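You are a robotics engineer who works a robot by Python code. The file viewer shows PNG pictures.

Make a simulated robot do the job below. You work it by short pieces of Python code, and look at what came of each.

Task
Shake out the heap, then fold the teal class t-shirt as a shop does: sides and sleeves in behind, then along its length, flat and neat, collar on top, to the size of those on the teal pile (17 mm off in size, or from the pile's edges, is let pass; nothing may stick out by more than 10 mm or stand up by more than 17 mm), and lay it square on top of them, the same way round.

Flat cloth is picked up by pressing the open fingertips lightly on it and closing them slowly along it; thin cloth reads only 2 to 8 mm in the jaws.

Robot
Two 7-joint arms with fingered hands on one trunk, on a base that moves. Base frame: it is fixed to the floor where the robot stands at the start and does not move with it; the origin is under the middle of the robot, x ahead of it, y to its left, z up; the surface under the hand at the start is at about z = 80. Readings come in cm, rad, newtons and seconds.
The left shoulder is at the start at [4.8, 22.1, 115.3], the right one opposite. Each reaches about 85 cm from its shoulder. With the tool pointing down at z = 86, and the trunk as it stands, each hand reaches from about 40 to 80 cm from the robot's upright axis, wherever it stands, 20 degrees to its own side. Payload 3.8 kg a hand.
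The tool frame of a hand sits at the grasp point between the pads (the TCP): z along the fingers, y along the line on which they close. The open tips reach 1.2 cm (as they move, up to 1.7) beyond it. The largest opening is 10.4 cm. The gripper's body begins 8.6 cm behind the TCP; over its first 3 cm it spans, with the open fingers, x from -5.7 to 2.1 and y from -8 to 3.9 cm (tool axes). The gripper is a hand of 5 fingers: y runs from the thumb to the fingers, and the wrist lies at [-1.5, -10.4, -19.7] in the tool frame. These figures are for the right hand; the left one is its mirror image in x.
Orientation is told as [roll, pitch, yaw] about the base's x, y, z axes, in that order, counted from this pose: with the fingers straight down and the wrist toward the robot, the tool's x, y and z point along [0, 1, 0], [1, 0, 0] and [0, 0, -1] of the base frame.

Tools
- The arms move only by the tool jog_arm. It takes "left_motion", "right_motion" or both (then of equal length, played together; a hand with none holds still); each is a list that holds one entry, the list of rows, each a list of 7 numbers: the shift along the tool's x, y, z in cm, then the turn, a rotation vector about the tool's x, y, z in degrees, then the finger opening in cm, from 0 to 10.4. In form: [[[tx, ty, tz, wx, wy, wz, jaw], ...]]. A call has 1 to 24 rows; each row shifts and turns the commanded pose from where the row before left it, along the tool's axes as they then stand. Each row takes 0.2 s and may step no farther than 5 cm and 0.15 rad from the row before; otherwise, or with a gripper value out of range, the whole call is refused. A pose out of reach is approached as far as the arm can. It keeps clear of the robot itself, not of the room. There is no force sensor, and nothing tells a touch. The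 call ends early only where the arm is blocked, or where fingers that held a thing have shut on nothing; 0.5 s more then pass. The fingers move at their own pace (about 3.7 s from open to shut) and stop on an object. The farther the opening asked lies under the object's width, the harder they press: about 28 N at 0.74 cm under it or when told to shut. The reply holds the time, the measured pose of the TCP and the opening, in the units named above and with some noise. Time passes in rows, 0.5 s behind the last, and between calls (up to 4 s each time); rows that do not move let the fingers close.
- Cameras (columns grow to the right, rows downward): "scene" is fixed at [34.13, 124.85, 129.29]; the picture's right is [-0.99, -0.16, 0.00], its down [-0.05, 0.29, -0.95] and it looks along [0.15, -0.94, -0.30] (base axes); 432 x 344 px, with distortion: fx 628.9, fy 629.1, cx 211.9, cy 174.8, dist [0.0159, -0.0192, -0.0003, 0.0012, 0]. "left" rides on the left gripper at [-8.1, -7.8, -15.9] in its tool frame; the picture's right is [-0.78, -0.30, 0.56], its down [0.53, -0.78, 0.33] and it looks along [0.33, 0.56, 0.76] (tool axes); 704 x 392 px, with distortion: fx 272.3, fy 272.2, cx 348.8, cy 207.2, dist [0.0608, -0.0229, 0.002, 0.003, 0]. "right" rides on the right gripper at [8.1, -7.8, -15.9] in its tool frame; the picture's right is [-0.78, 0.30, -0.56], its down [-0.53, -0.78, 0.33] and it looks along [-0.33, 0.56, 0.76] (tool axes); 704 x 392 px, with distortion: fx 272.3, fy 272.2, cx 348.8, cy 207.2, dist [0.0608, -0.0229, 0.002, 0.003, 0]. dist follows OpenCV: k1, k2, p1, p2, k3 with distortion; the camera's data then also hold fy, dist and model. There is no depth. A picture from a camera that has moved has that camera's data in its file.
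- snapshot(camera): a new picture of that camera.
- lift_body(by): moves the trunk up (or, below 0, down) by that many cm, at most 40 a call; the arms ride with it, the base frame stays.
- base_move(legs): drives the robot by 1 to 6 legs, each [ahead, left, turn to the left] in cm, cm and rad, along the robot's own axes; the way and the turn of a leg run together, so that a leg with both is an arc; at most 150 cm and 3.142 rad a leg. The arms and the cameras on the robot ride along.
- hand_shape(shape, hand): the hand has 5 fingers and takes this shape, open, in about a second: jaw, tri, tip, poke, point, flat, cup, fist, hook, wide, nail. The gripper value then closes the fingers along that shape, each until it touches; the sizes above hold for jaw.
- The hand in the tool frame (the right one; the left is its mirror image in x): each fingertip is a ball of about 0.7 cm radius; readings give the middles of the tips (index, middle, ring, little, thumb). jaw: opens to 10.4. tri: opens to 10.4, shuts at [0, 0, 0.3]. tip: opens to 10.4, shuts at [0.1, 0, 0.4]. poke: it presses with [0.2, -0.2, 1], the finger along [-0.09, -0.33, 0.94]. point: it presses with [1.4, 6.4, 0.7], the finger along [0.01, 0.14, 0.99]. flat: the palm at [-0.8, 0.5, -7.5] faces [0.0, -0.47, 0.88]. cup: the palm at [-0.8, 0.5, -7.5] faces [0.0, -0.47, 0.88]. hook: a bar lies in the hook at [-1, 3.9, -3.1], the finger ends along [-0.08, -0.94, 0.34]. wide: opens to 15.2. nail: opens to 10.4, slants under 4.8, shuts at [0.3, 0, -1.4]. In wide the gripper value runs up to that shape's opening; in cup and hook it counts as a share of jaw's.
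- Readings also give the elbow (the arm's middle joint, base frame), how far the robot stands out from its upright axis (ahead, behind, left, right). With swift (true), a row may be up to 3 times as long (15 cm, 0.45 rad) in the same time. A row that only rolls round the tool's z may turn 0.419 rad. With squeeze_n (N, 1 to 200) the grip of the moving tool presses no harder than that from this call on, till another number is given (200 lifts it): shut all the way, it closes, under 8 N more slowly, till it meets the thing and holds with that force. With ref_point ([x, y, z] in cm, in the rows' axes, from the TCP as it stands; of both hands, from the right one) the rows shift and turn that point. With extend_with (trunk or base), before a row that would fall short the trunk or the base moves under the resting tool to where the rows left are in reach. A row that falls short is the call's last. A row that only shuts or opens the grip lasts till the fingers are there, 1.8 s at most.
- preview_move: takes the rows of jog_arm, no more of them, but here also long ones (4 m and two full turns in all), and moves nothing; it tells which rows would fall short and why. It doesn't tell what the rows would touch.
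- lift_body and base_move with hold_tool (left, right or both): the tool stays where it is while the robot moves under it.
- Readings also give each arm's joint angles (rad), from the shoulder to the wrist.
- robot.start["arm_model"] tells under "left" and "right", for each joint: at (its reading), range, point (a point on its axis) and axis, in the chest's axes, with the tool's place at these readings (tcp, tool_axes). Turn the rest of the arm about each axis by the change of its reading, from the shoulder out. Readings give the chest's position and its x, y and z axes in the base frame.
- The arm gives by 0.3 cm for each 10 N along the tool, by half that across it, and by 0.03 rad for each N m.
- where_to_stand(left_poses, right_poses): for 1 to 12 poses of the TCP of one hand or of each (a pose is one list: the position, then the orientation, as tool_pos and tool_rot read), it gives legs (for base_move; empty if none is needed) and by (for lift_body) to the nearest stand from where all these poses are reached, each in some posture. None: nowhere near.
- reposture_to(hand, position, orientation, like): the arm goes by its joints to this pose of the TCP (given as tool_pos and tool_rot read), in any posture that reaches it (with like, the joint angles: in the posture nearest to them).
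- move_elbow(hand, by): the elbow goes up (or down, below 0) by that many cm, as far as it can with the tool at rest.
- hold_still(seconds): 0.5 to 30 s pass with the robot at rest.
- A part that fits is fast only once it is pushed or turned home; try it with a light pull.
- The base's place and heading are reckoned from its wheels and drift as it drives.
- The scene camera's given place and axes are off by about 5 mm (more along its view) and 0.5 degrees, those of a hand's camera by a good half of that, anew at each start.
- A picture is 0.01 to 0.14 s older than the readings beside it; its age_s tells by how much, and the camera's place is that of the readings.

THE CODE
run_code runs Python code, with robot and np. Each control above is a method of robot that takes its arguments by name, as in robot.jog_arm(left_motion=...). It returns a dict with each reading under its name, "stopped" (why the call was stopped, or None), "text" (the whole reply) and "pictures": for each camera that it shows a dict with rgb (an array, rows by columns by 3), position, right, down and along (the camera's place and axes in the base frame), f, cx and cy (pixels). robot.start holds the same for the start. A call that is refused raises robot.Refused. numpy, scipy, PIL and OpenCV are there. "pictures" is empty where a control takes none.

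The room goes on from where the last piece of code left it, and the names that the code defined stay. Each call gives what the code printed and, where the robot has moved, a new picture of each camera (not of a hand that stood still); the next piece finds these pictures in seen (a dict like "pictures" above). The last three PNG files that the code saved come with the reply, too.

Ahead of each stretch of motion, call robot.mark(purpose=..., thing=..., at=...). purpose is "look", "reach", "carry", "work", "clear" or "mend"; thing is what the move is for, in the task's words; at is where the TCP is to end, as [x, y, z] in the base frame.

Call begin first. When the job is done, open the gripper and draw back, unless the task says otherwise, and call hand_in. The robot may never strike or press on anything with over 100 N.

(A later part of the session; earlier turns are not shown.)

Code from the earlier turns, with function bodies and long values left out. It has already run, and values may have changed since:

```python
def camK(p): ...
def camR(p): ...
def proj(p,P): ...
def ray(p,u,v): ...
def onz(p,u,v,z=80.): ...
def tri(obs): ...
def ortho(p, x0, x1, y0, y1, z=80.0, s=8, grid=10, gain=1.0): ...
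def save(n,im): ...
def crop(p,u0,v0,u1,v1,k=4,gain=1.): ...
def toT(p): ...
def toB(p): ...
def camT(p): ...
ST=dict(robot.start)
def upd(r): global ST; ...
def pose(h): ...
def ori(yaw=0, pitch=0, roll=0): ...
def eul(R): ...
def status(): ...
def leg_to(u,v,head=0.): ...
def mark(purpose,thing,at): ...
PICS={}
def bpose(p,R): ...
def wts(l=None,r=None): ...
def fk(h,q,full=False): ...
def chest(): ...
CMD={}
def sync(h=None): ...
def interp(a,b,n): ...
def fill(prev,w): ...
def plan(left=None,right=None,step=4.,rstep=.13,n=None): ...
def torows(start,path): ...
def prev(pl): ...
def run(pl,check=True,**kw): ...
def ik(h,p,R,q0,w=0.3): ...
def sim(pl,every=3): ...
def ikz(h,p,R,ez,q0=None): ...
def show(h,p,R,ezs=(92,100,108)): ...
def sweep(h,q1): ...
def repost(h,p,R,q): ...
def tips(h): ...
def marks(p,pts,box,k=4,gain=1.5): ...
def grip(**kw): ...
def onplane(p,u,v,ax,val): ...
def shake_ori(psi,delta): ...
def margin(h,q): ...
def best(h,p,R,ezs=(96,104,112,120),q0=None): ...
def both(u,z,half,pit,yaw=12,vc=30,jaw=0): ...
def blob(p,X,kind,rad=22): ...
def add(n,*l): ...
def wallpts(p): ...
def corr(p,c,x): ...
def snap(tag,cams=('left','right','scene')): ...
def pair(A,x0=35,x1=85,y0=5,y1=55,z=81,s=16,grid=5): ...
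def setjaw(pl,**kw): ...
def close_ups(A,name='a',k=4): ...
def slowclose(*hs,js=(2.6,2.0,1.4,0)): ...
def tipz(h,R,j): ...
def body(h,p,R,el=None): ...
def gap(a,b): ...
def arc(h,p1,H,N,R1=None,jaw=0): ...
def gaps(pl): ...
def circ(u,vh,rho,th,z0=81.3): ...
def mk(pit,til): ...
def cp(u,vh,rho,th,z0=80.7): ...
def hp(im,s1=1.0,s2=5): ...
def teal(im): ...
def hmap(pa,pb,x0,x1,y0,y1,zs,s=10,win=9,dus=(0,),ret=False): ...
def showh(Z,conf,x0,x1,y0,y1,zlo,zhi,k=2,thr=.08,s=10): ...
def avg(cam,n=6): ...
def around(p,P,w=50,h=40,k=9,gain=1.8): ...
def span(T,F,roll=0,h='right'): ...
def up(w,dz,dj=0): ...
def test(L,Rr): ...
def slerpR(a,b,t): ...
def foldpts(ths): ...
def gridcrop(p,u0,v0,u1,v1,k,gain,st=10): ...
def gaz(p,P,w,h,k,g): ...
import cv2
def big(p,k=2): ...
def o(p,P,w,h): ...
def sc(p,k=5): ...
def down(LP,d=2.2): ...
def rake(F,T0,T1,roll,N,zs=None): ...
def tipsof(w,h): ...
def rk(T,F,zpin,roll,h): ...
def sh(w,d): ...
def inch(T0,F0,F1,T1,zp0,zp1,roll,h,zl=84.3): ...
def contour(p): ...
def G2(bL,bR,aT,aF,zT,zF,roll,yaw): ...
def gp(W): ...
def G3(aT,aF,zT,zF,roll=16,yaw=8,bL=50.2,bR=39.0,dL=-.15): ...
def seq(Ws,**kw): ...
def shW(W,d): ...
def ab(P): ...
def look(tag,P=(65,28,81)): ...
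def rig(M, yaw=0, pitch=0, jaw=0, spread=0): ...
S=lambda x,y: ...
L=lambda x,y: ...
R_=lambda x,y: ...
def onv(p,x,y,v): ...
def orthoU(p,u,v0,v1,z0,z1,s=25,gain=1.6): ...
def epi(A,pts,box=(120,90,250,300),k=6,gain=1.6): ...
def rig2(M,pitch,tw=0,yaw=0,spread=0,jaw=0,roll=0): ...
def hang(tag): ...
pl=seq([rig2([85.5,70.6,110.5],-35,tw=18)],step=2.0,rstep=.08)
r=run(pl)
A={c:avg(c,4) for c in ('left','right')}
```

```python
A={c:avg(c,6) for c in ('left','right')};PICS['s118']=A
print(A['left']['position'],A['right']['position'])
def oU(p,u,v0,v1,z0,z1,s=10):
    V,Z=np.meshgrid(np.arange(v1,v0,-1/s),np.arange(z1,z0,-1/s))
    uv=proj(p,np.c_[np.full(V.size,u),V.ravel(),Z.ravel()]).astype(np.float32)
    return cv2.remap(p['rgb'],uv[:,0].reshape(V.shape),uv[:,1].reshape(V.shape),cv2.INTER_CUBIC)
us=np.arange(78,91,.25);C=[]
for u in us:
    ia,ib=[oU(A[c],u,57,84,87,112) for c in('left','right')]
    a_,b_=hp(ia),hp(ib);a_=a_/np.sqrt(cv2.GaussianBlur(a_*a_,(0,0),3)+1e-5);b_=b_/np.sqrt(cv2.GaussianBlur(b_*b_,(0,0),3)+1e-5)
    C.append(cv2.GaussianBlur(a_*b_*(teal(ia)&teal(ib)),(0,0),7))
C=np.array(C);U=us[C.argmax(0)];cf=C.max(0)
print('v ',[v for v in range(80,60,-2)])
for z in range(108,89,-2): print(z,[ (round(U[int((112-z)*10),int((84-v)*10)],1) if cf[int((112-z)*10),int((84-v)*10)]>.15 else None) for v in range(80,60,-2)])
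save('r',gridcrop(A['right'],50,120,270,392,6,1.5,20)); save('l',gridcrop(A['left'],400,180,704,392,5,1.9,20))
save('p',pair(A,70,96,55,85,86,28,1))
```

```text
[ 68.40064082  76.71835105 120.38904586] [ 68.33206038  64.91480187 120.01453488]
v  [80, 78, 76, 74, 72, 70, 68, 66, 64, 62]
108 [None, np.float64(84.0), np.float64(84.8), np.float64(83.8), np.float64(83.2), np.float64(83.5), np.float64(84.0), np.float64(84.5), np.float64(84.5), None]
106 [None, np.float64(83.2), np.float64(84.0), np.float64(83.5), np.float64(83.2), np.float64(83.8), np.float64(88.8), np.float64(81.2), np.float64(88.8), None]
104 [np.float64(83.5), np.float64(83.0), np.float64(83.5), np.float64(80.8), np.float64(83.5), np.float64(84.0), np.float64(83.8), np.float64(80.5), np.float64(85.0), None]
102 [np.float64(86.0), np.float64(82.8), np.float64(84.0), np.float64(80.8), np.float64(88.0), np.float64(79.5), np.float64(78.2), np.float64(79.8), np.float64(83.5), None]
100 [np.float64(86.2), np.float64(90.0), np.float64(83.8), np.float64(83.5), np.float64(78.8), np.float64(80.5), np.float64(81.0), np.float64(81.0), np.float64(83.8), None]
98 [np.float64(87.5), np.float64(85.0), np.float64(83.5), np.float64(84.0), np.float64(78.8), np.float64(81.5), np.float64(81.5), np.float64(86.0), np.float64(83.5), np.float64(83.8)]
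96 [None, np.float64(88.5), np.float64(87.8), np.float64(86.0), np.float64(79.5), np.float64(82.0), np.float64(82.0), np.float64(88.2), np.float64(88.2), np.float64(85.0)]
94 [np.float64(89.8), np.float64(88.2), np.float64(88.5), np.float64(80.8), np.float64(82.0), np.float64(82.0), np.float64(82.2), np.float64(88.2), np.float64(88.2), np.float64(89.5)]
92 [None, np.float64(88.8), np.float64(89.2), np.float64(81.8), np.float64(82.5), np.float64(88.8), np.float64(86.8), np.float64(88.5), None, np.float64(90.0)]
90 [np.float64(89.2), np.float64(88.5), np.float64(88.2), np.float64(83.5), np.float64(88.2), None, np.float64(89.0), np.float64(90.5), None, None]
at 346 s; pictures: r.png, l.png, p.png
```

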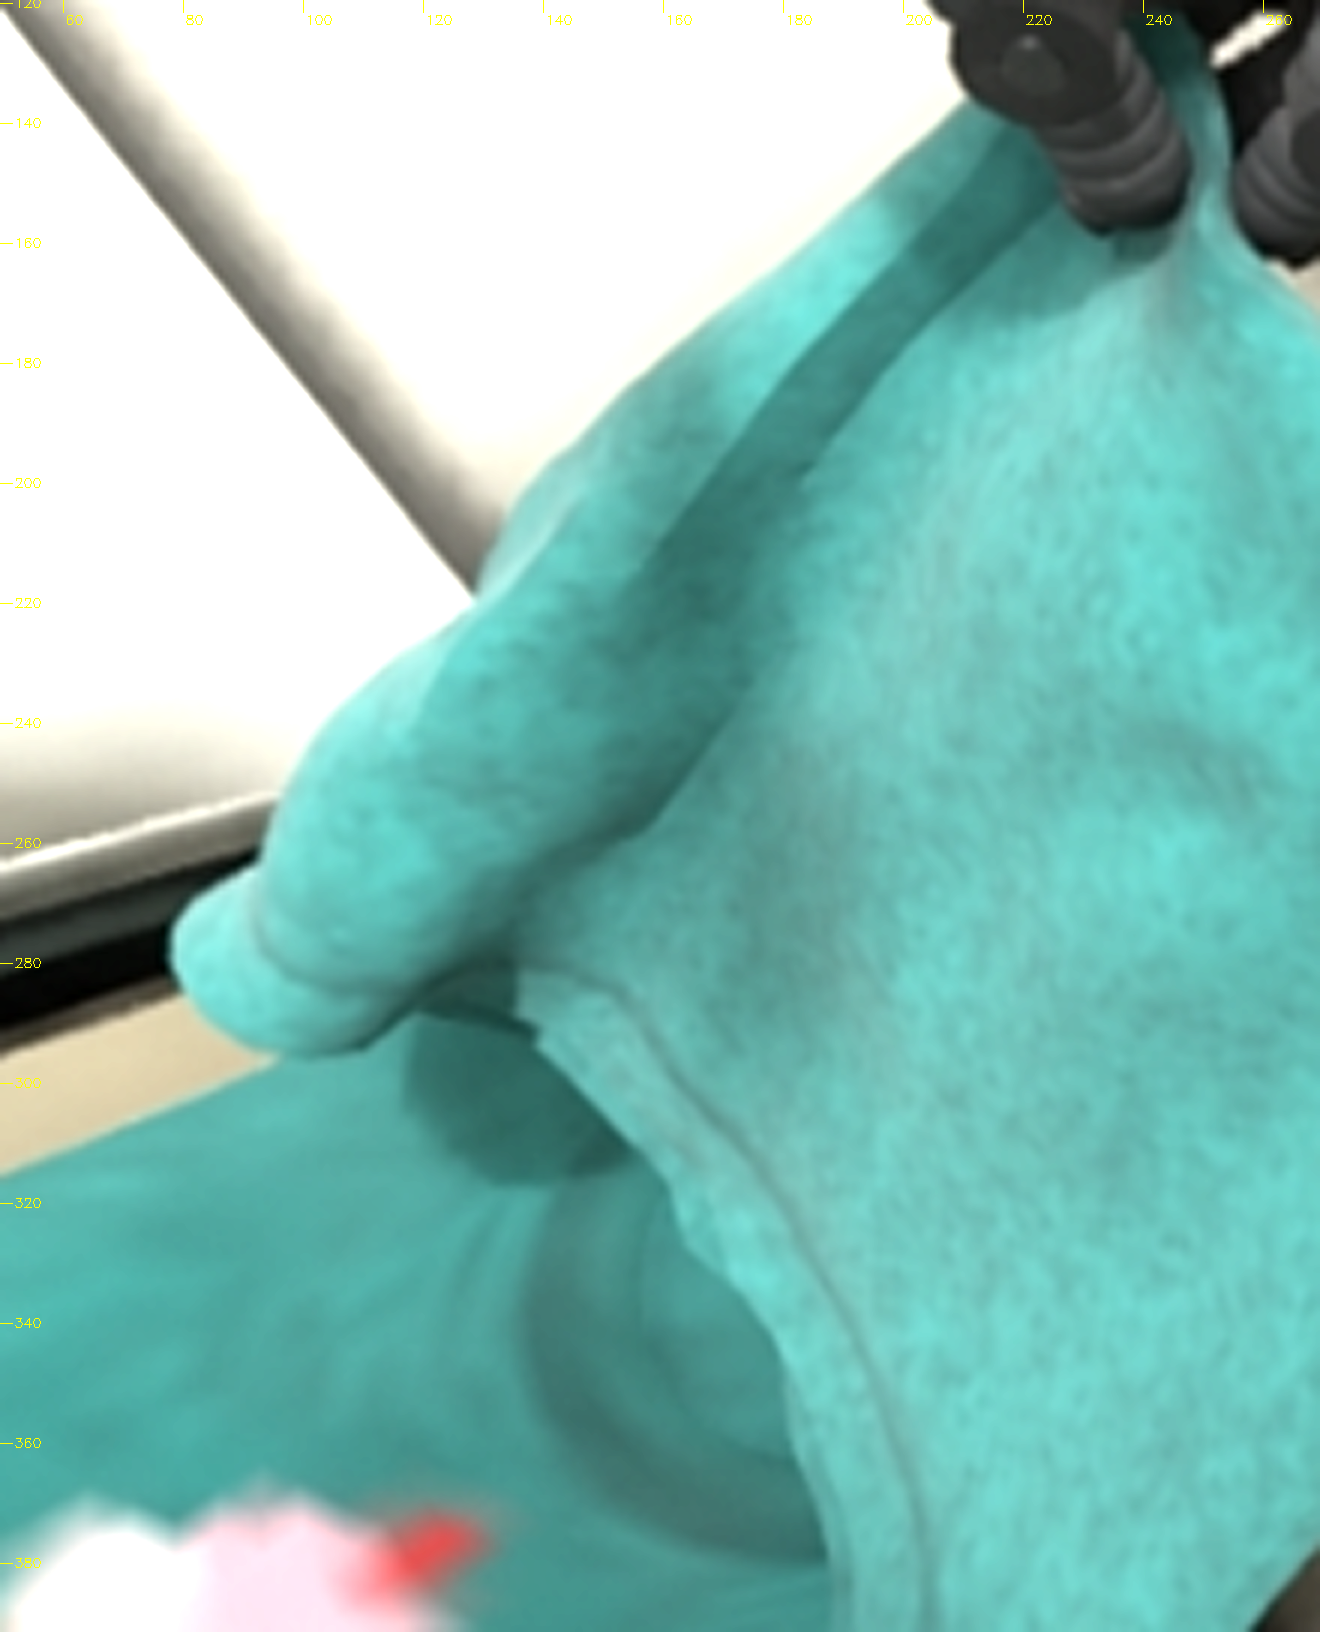

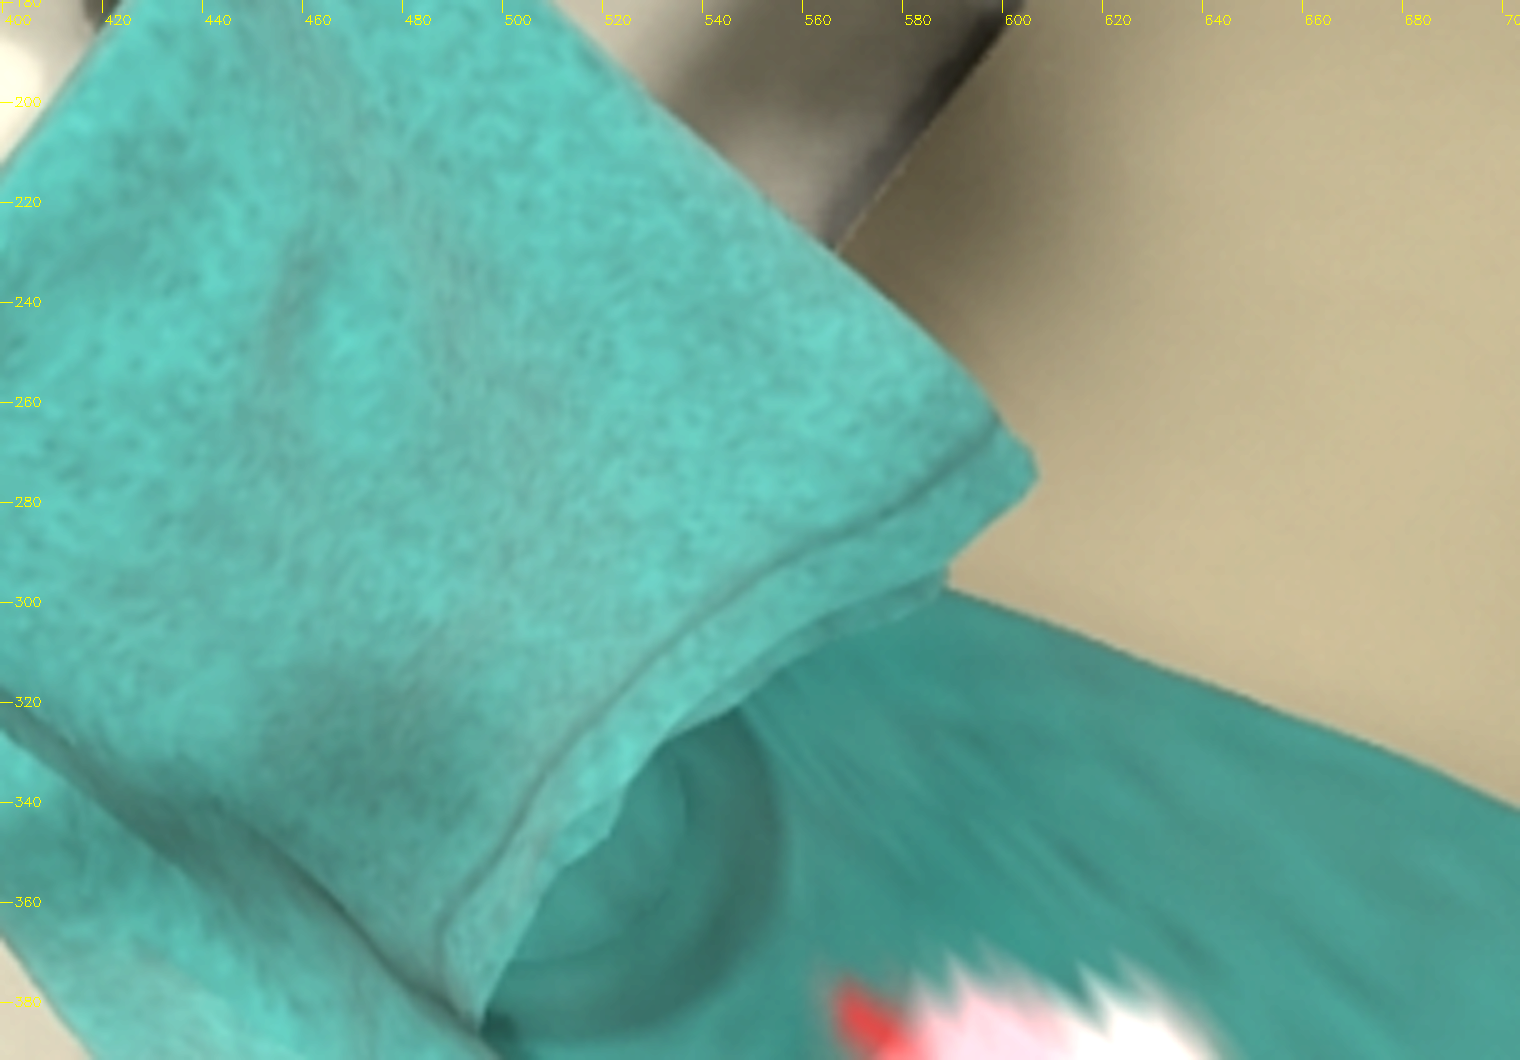

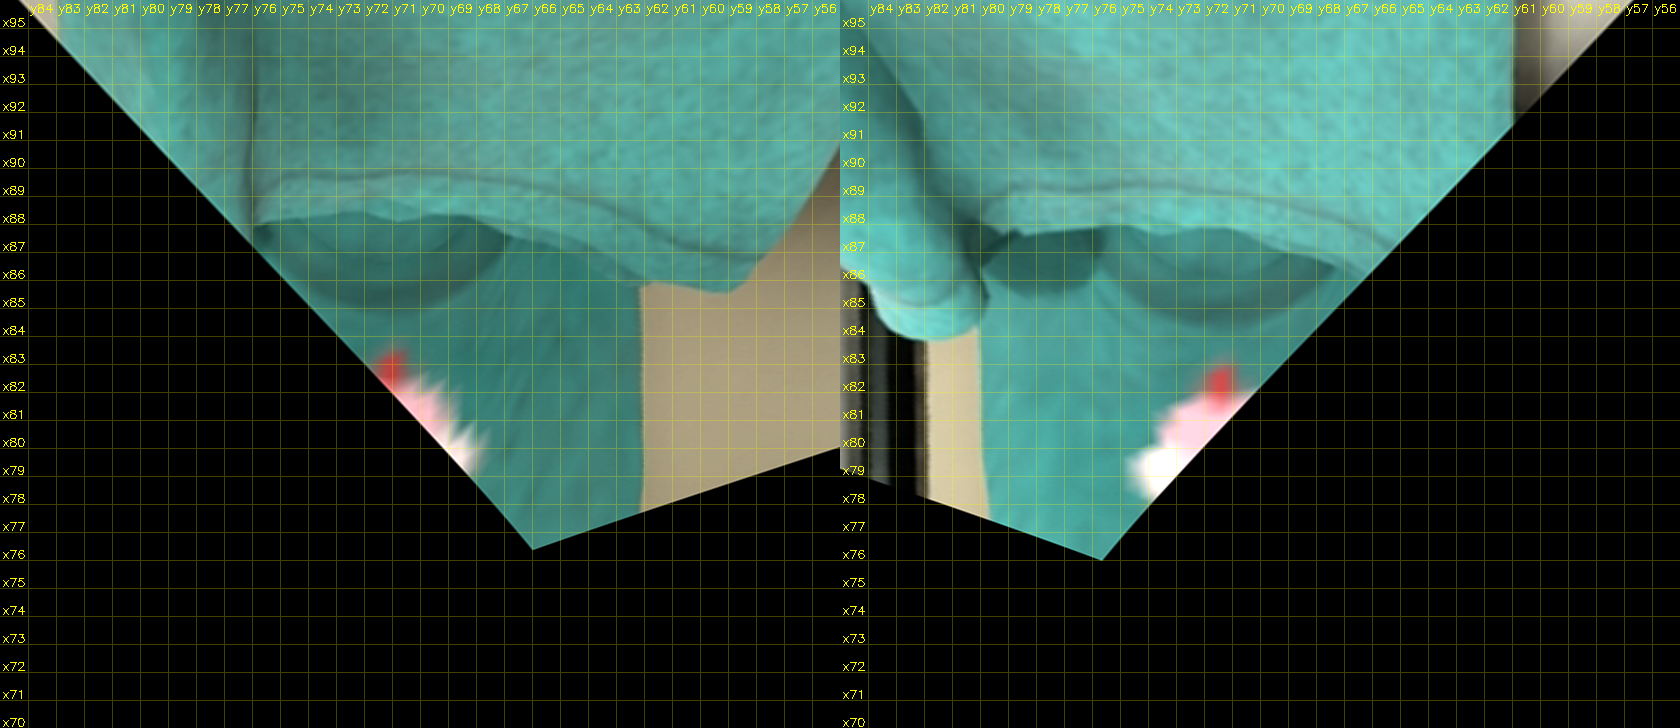

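```python
vM=70.7
PATH=[(90.8,108.8,-55,18),(90.8,105.4,-55,18),(90,104.6,-55,18),(88.5,104.2,-55,18),(86,103.3,-54,18),(82,101.3,-52,18),(76.4,96.6,-50,16),(72.2,91.7,-50,14),(70.5,88.7,-50,12)]
Ws=[rig2([u,vM,z],p,tw=t) for u,z,p,t in PATH]
for W in Ws[:2]+Ws[-1:]:
    for h in W:
        S_=body(h,W[h][0],W[h][1]);t=tipsof(W[h],h);print(h,'front',(S_[:,0]+S_[:,3]).max().round(1),'tips',t[:,0].max().round(1),'low',(S_[:,2]-S_[:,3]).min().round(1))
pl=seq(Ws,step=1.2,rstep=.08);gaps(pl);sim(pl,8);prev(seq(Ws,step=4))
```

```text
left front 93.5 tips 92.5 low 105.8
right front 93.6 tips 92.5 low 105.9
left front 93.5 tips 92.5 low 102.4
right front 93.6 tips 92.5 low 102.5
left front 73.5 tips 72.1 low 85.7
right front 73.6 tips 72.2 low 85.8
gaps [6.2, 6.2, 6.2, 6.2, 6.2, 6.2, 6.2, 6.2, 6.2, 6.2, 6.2, 6.2, 6.2, 6.2, 6.2, 6.2, 6.2, 6.2, 6.2, 6.2, 6.3, 6.3, 6.3, 6.4, 6.4, 6.4, 6.5, 6.5, 6.5, 6.4, 6.3, 6.1, 5.9, 5.7]
left 7 [ 91.  76. 105.] e0.00 [ 1.39  0.09 -0.52  0.59  1.35 -0.39 -0.99] elb [ 40.  92. 107.] wr [ 72.  87. 111.]
left 15 [ 84.  76. 102.] e0.00 [ 1.06  0.25 -0.5   1.19  0.82 -0.49 -0.4 ] elb [35. 97. 99.] wr [ 65.  87. 108.]
left 23 [77. 76. 97.] e0.00 [ 0.77  0.29 -0.42  1.53  0.6  -0.57 -0.2 ] elb [30. 98. 93.] wr [ 59.  87. 104.]
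left 31 [72. 76. 91.] e0.00 [ 0.49  0.29 -0.37  1.71  0.47 -0.48 -0.15] elb [23. 98. 89.] wr [53. 86. 97.]
left 33 [70. 76. 89.] e0.00 [ 0.42  0.27 -0.36  1.72  0.44 -0.43 -0.15] elb [21. 98. 88.] wr [51. 86. 95.]
right 7 [ 91.  65. 105.] e0.00 [ 1.42  0.05 -0.64  0.56  1.3  -0.31 -0.85] elb [ 40.  47. 108.] wr [ 72.  55. 111.]
right 15 [ 84.  65. 102.] e0.00 [ 1.08  0.19 -0.54  1.18  0.66 -0.48 -0.25] elb [36. 42. 99.] wr [ 65.  54. 109.]
right 23 [77. 65. 97.] e0.00 [ 0.79  0.23 -0.46  1.52  0.45 -0.57 -0.09] elb [31. 41. 93.] wr [ 59.  55. 104.]
right 31 [72. 65. 91.] e0.00 [ 0.5   0.21 -0.42  1.69  0.29 -0.49 -0.03] elb [24. 42. 88.] wr [53. 55. 97.]
right 33 [71. 65. 89.] e0.00 [ 0.43  0.19 -0.4   1.7   0.25 -0.44 -0.03] elb [22. 42. 88.] wr [52. 55. 95.]
preview 14 rows: ok
at 346 s; pictures: scene
```

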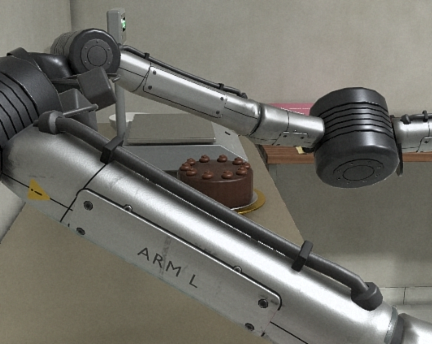

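```python
mark('carry','teal class t-shirt',[70.5,70.9,88.7])
pl=seq(Ws[:2],step=[.9,.7],rstep=.06)
r=run(pl)
def view(tag):
    A={c:avg(c,4) for c in ('left','right')};PICS[tag]=A
    save('l',np.clip(big(A['left'],2)*1.7,0,255).astype(np.uint8)); save('r',np.clip(big(A['right'],2)*1.3,0,255).astype(np.uint8));return A
A=view('s119')
```

```text
preview 12 rows: ok
left err [-0.14  0.1   0.07] 0.3 tips [[-0.1, 1.02, 0.5], [1.13, 1.0, 0.46], [2.8, 0.25, 0.05], [4.2, 0.37, -1.2], [0.02, -0.48, 0.15]]
right err [-0.08  0.19 -0.04] 0.2 tips [[0.74, 1.26, 0.54], [-0.99, 1.05, 0.43], [-2.9, 0.38, 0.0], [-4.24, 0.42, -1.12], [0.5, -0.5, 0.08]]
left [ 90.62  76.3  105.41] rpy [ 15.6 -47.2 -40. ] open 0.12 elbow [ 40.  92. 107.] q [1.377, 0.096, -0.52, 0.614, 1.33, -0.389, -0.967]
right [ 90.76  65.39 105.42] rpy [-15.9 -46.8  40.1] open 0.46 elbow [ 40.  47. 108.] q [1.419, 0.059, -0.658, 0.578, 1.278, -0.307, -0.808]
base [ 6.1 68.3] 0.005 chest [  7.3  68.5 115. ] t 349.0 stopped None
at 349 s; pictures: scene, right, left, l.png, r.png
```

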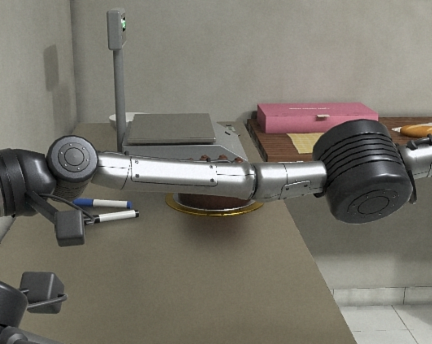

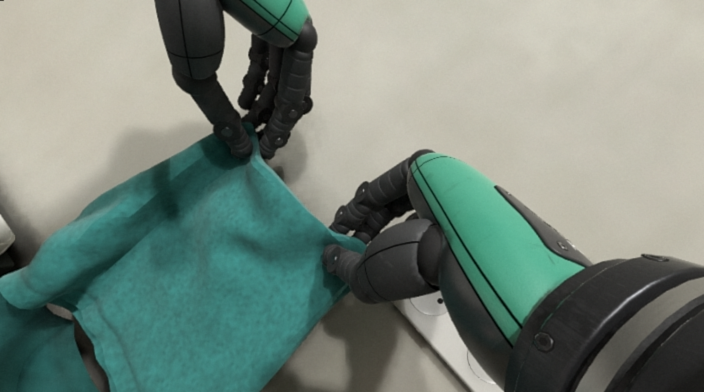

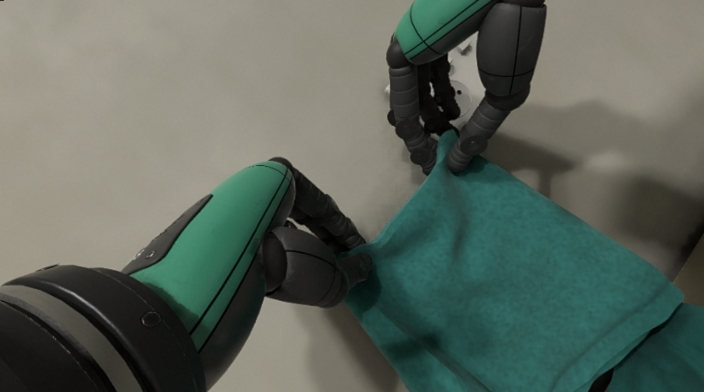

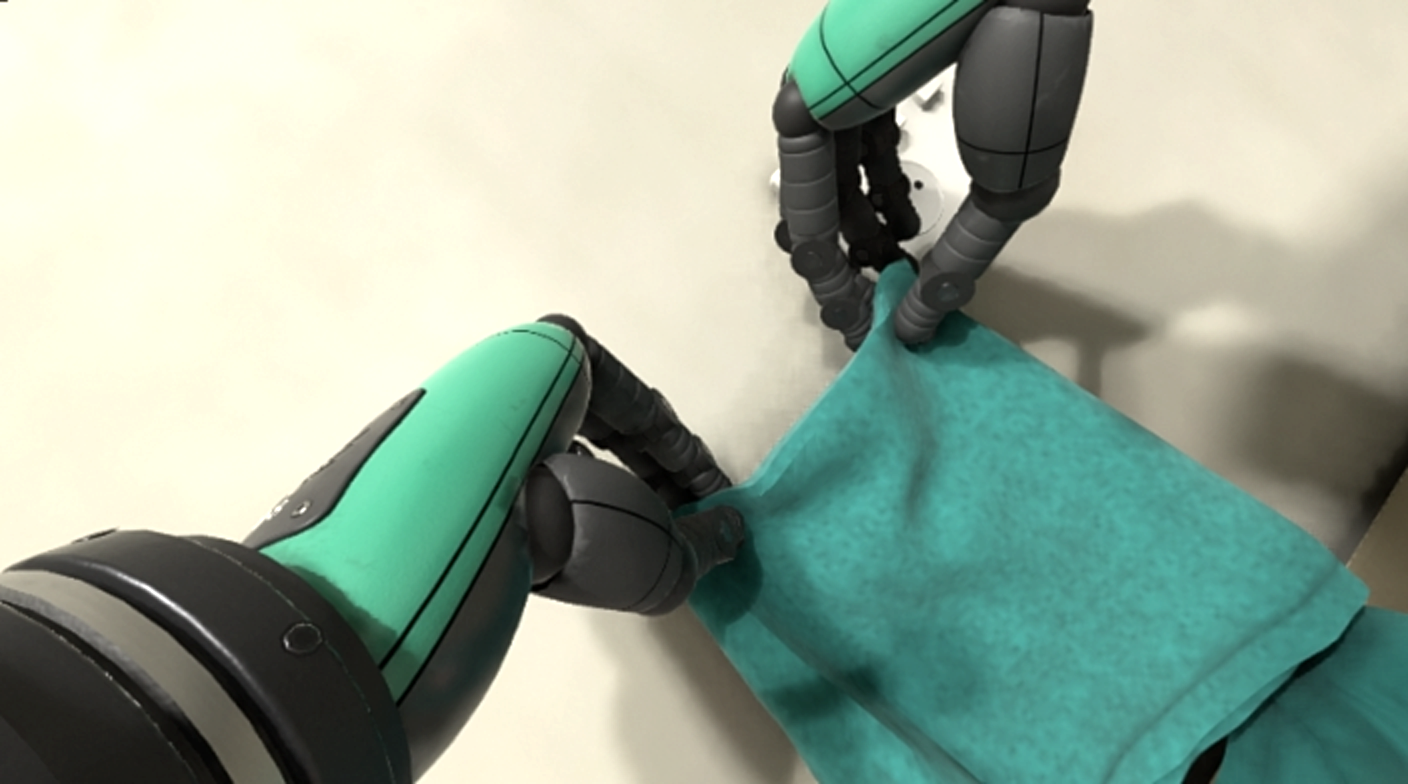

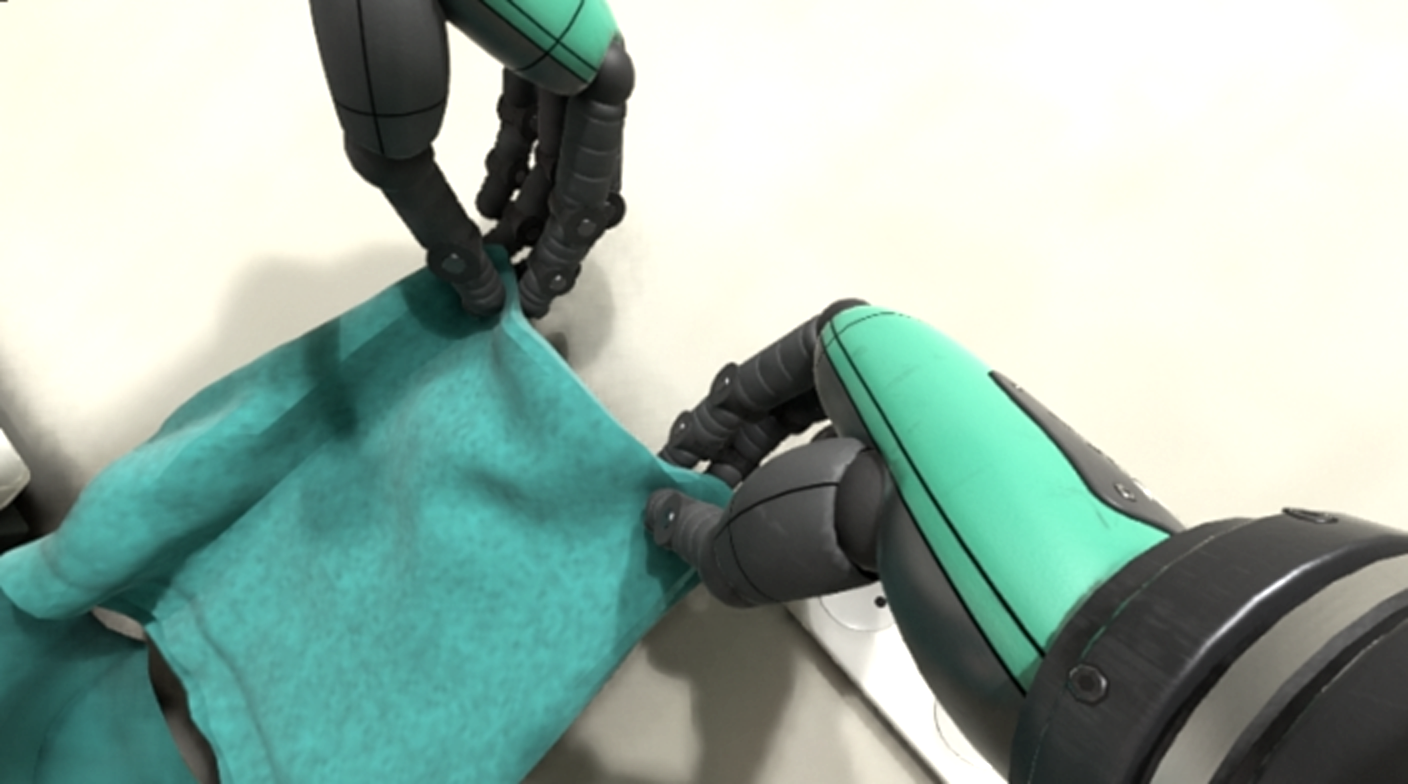

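```python
PATH=[(90.5,104.6,-55,18),(89.5,104.0,-55,18),(88,103.7,-55,18),(86,103.1,-54,18),(82,101.2,-52,18),(79,98.9,-50,17)]
Ws=[rig2([u,vM,z],p,tw=t) for u,z,p,t in PATH]
r=run(seq(Ws,step=.8,rstep=.06))
A=view('s120')
```

```text
preview 20 rows: ok
left err [-0.14  0.15  0.02] 0.3 tips [[-0.1, 1.02, 0.5], [1.13, 1.0, 0.46], [2.8, 0.25, 0.05], [4.2, 0.37, -1.2], [0.02, -0.48, 0.15]]
right err [-0.08  0.14 -0.03] 0.3 tips [[0.74, 1.26, 0.54], [-0.99, 1.05, 0.43], [-2.9, 0.38, 0.0], [-4.24, 0.42, -1.12], [0.5, -0.5, 0.08]]
left [78.81 76.35 98.86] rpy [ 10.2 -43.8 -35.5] open 0.12 elbow [32. 99. 95.] q [0.878, 0.34, -0.501, 1.461, 0.66, -0.55, -0.164]
right [78.97 65.34 98.93] rpy [-10.7 -43.3  35.9] open 0.46 elbow [33. 40. 96.] q [0.913, 0.283, -0.565, 1.442, 0.492, -0.56, -0.01]
base [ 6.1 68.3] 0.005 chest [  7.3  68.5 115. ] t 355.2 stopped None
at 355 s; pictures: scene, right, left, l.png, r.png
```

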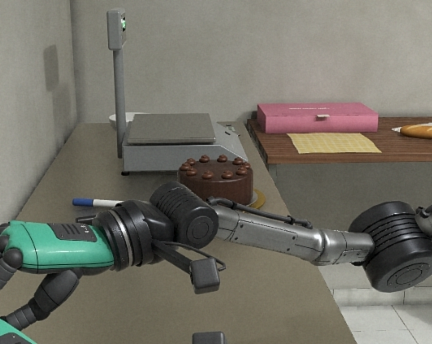

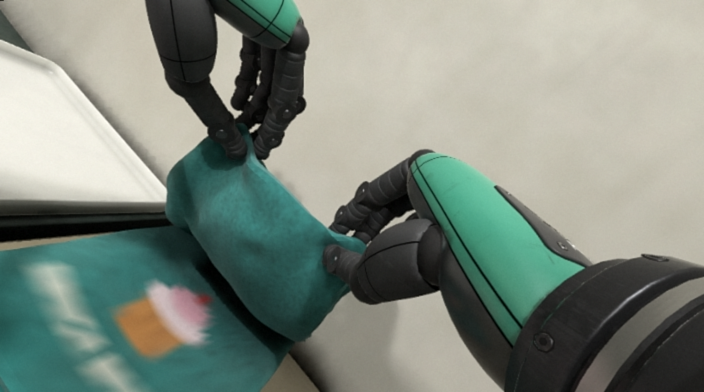

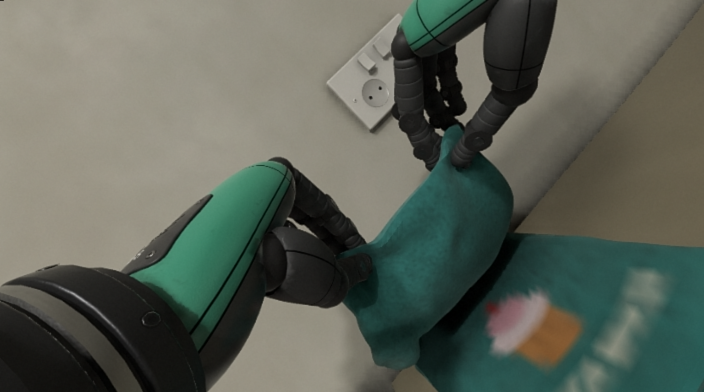

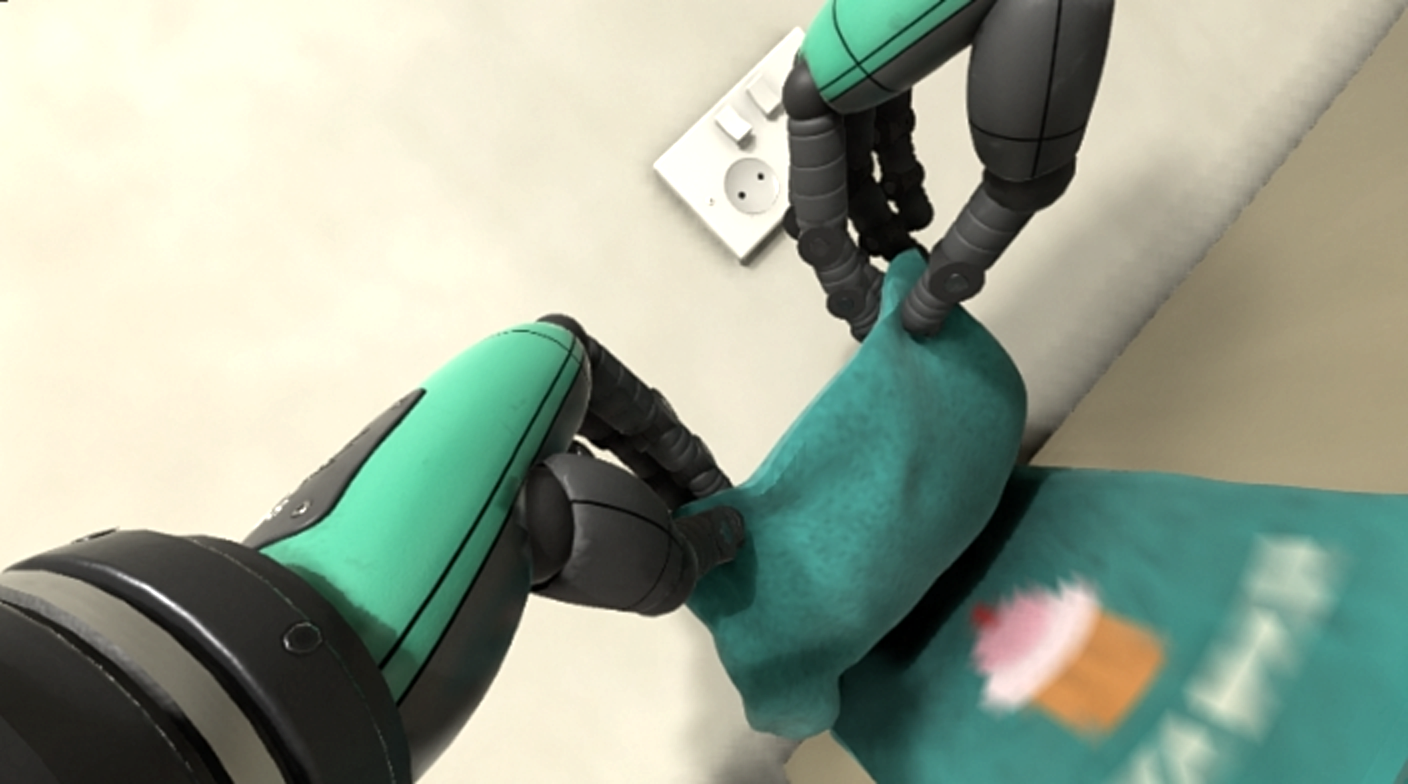

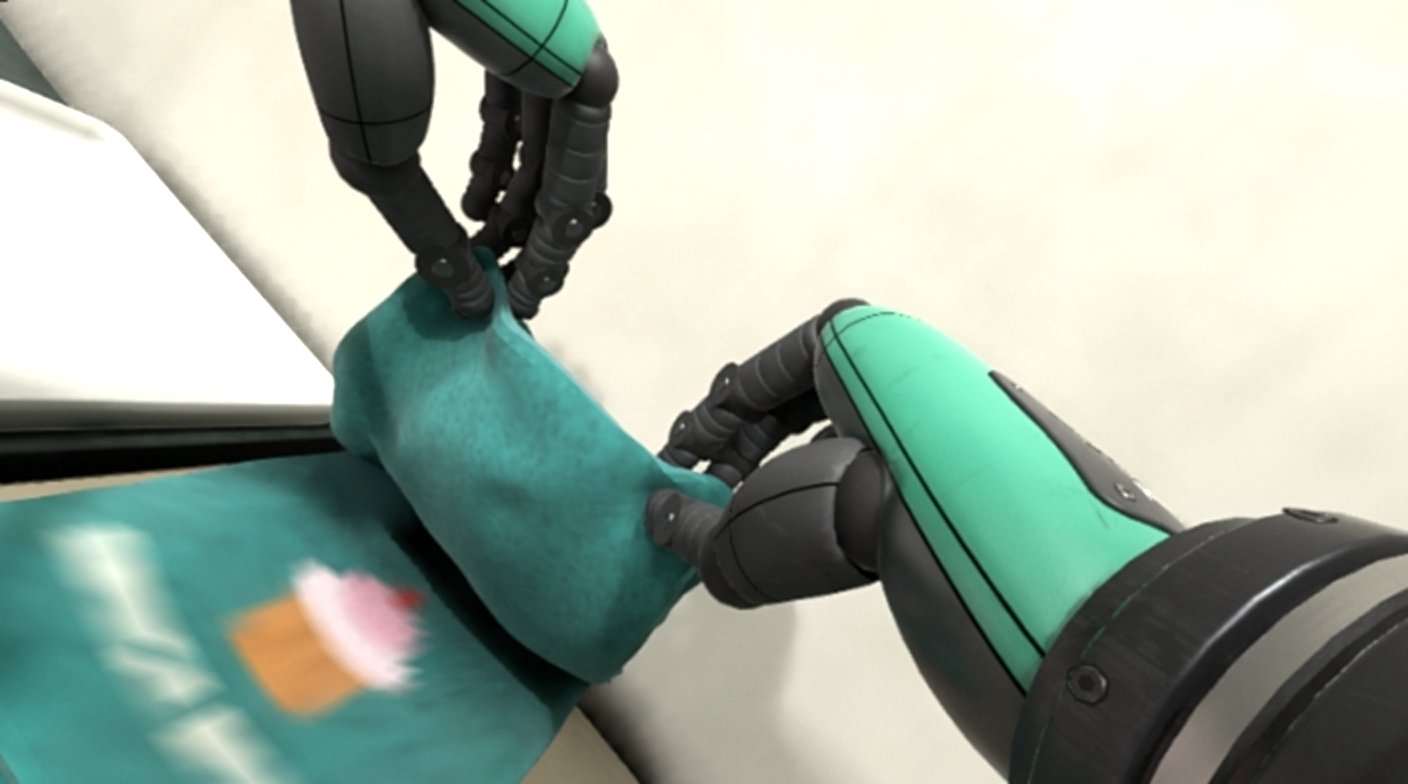

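```python
save('p0',pair(A,66,96,55,85,86,26,1))
PATH=[(76.4,96.6,-48,16),(73.5,93.4,-44,15)]
Ws=[rig2([u,vM,z],p,tw=t) for u,z,p,t in PATH]
r=run(seq(Ws,step=.9,rstep=.06))
A=view('s121')
```

```text
preview 9 rows: ok
left err [-0.13  0.12  0.03] 0.2 tips [[-0.1, 1.02, 0.5], [1.26, 0.87, 0.38], [2.8, 0.25, 0.05], [4.2, 0.37, -1.2], [-0.01, -0.58, 0.18]]
right err [-0.1   0.13 -0.01] 0.2 tips [[0.74, 1.26, 0.54], [-0.99, 1.05, 0.43], [-2.9, 0.38, 0.0], [-4.24, 0.42, -1.12], [0.48, -0.58, 0.13]]
left [73.32 76.32 93.38] rpy [  4.7 -39.4 -30.3] open 0.12 elbow [ 27. 100.  92.] q [0.663, 0.358, -0.449, 1.663, 0.52, -0.635, -0.026]
right [73.46 65.33 93.44] rpy [ -4.6 -39.1  30.5] open 0.43 elbow [29. 39. 92.] q [0.7, 0.3, -0.518, 1.642, 0.375, -0.651, 0.099]
base [ 6.1 68.3] 0.005 chest [  7.3  68.5 115. ] t 357.9 stopped None
at 358 s; pictures: scene, right, left, p0.png, l.png, r.png
```

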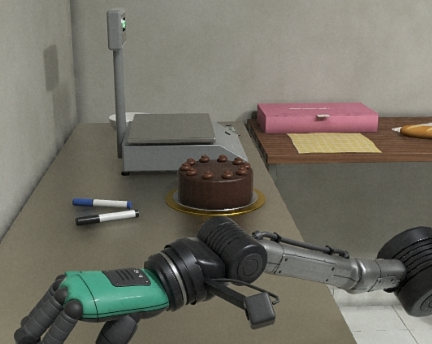

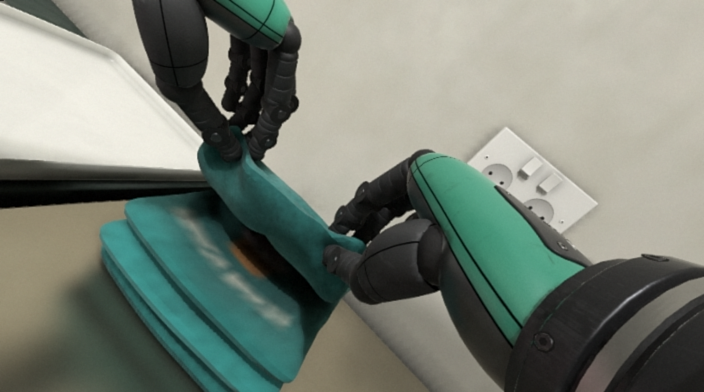

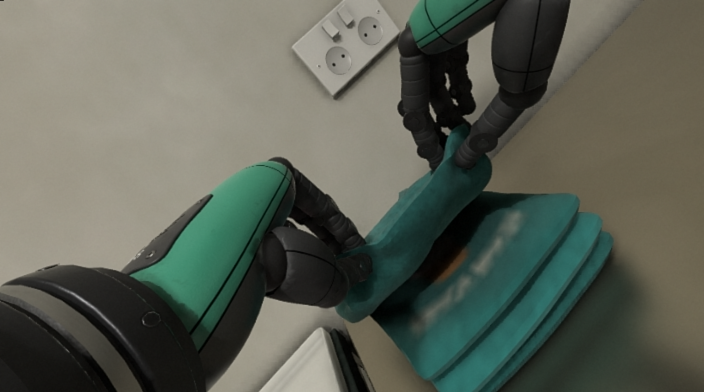

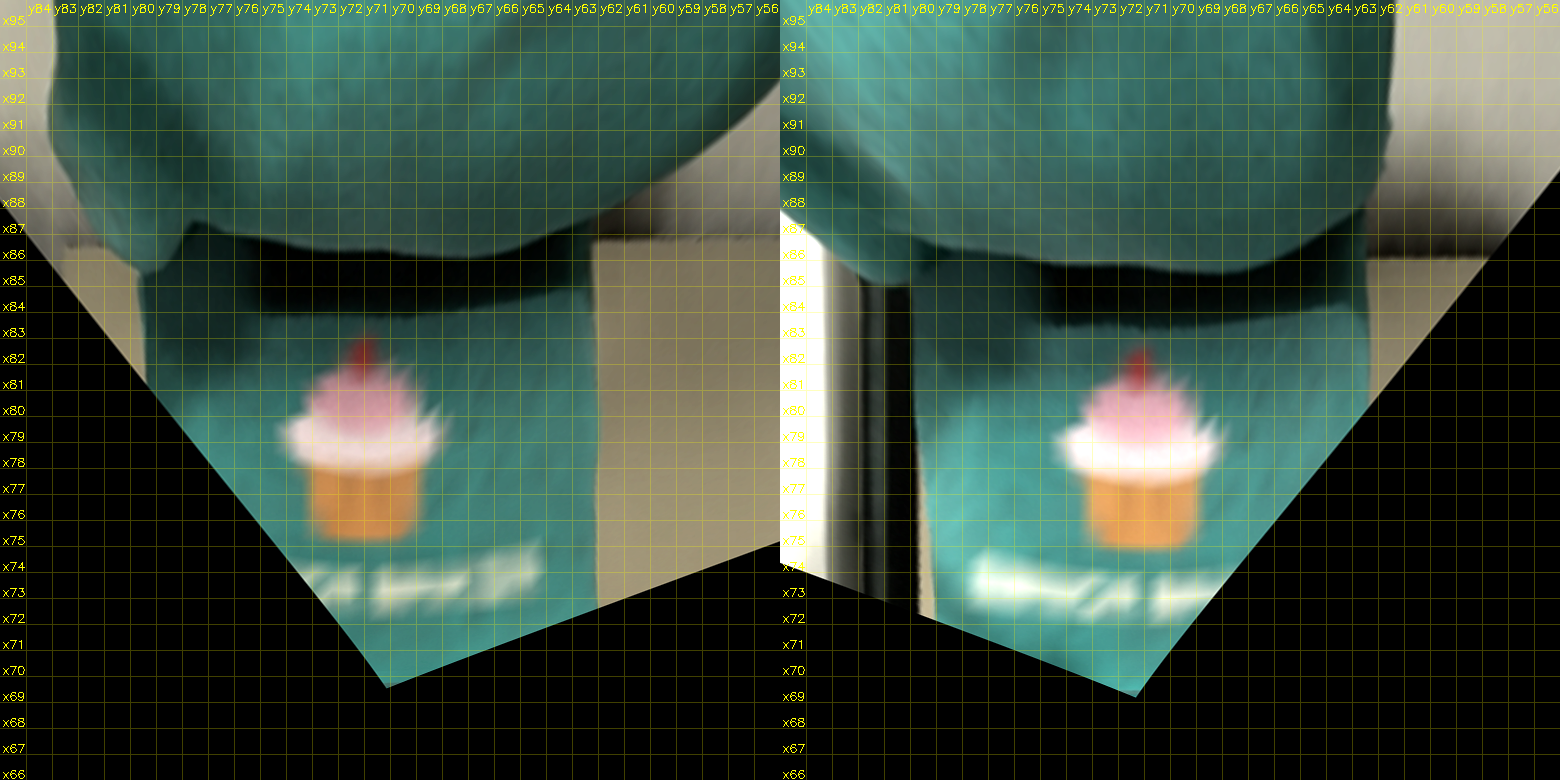

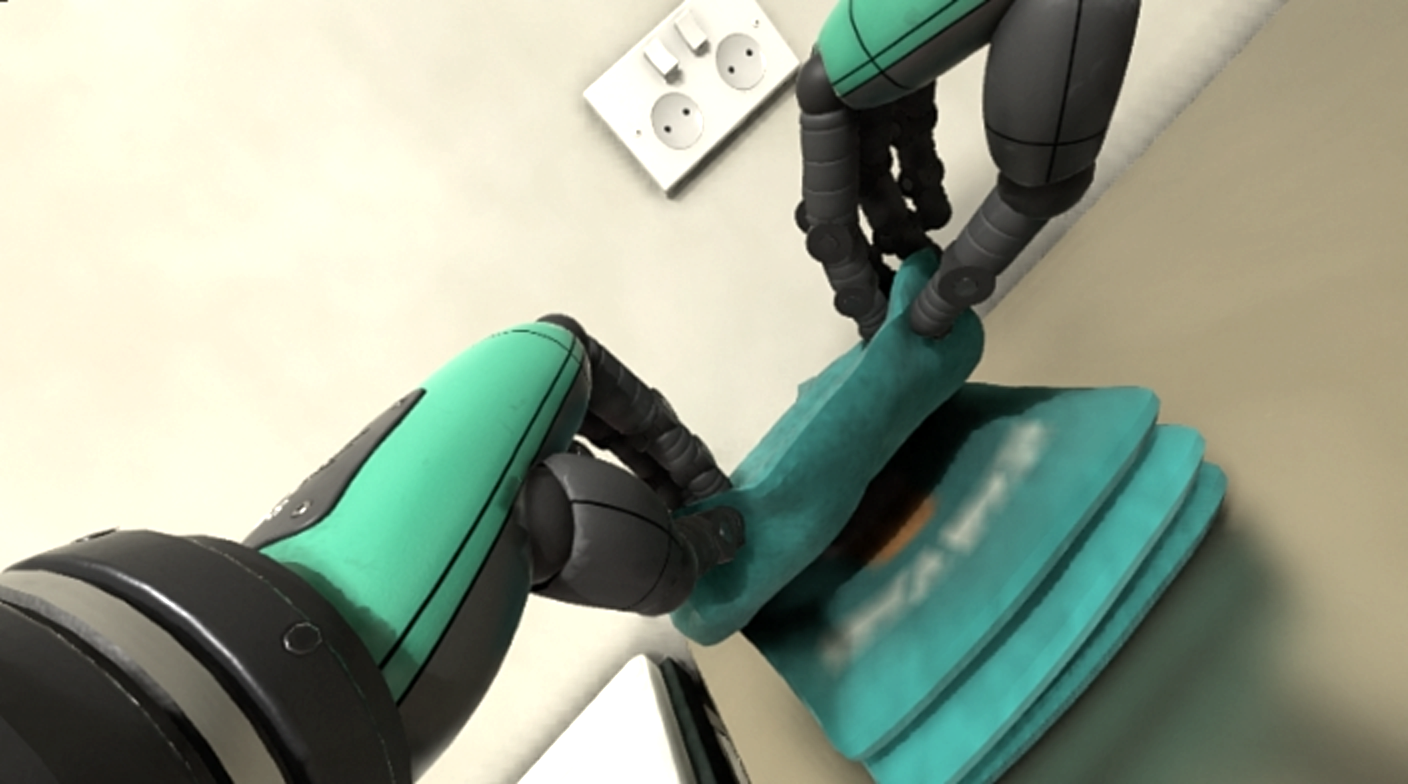

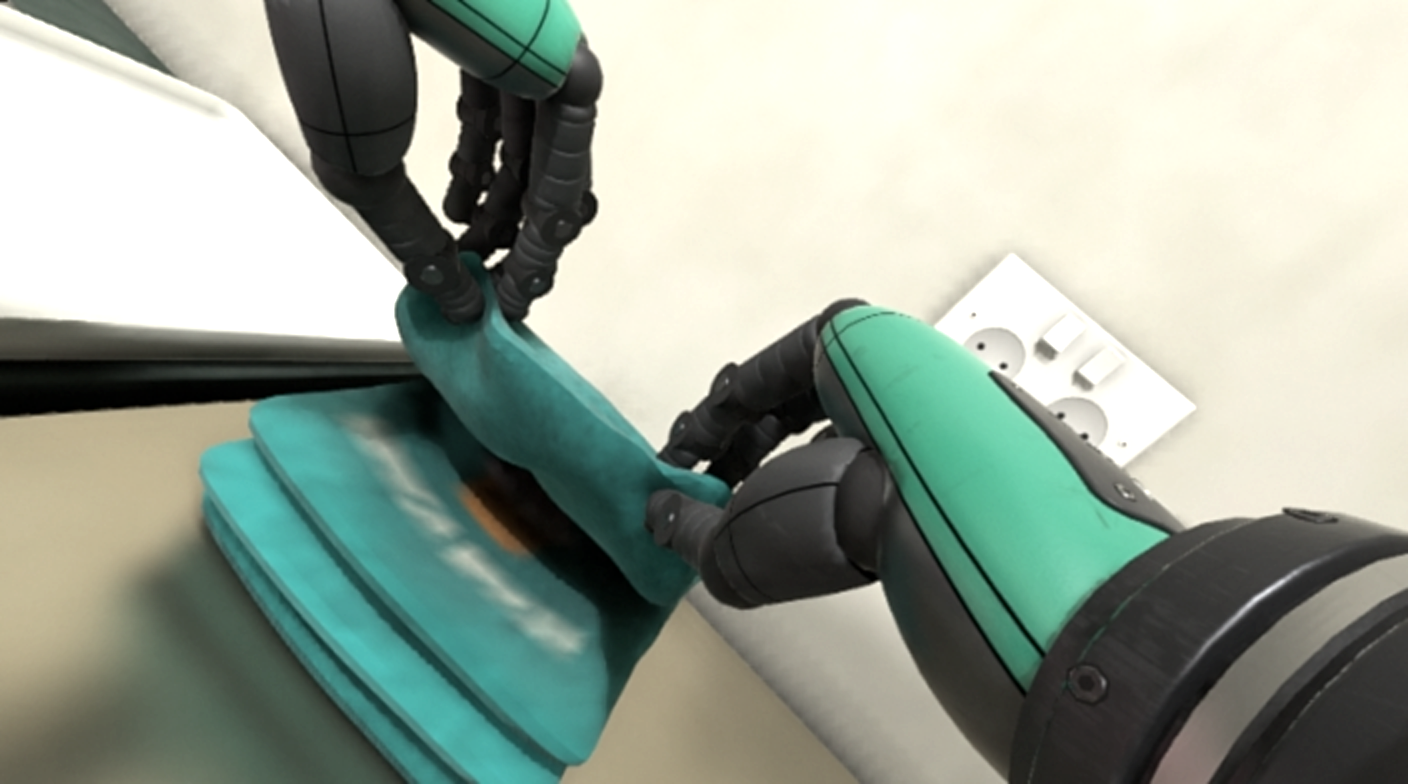

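```python
L=lambda x,y:(A['left'],x,y);R_=lambda x,y:(A['right'],x,y)
print(A['left']['position'].round(1),A['right']['position'].round(1))
for nm,obs in [('topL',[L(424,378),R_(125.5,206)]),('topR',[L(578,200),R_(289,381)]),('midL',[L(441,393),R_(100,232)]),('text gap',[L(472.5,273),R_(221,271)]),('socket corner',[L(334.5,97),R_(505,127)])]:
    X,e=tri(obs);print(nm,X.round(1),np.round(e,2))
save('p',np.vstack([pair(A,64,82,57,85,z,28,1) for z in (85.3,86.3)]))
save('f',np.hstack([orthoU(A[c],69.3,57,85,78,98,s=28) for c in('left','right')]))
```

```text
[ 54.9  76.2 100.5] [ 55.   65.3 100.2]
topL [70.3 78.6 85.7] [0.11 0.11]
topR [70.8 62.2 85.6] [0.03 0.03]
midL [69.9 78.4 83.8] [0.56 0.56]
text gap [72.2 71.  86.3] [0.26 0.26]
socket corner [ 80.   65.2 105.6] [3.06 3.06]
at 358 s; pictures: p.png, f.png
```

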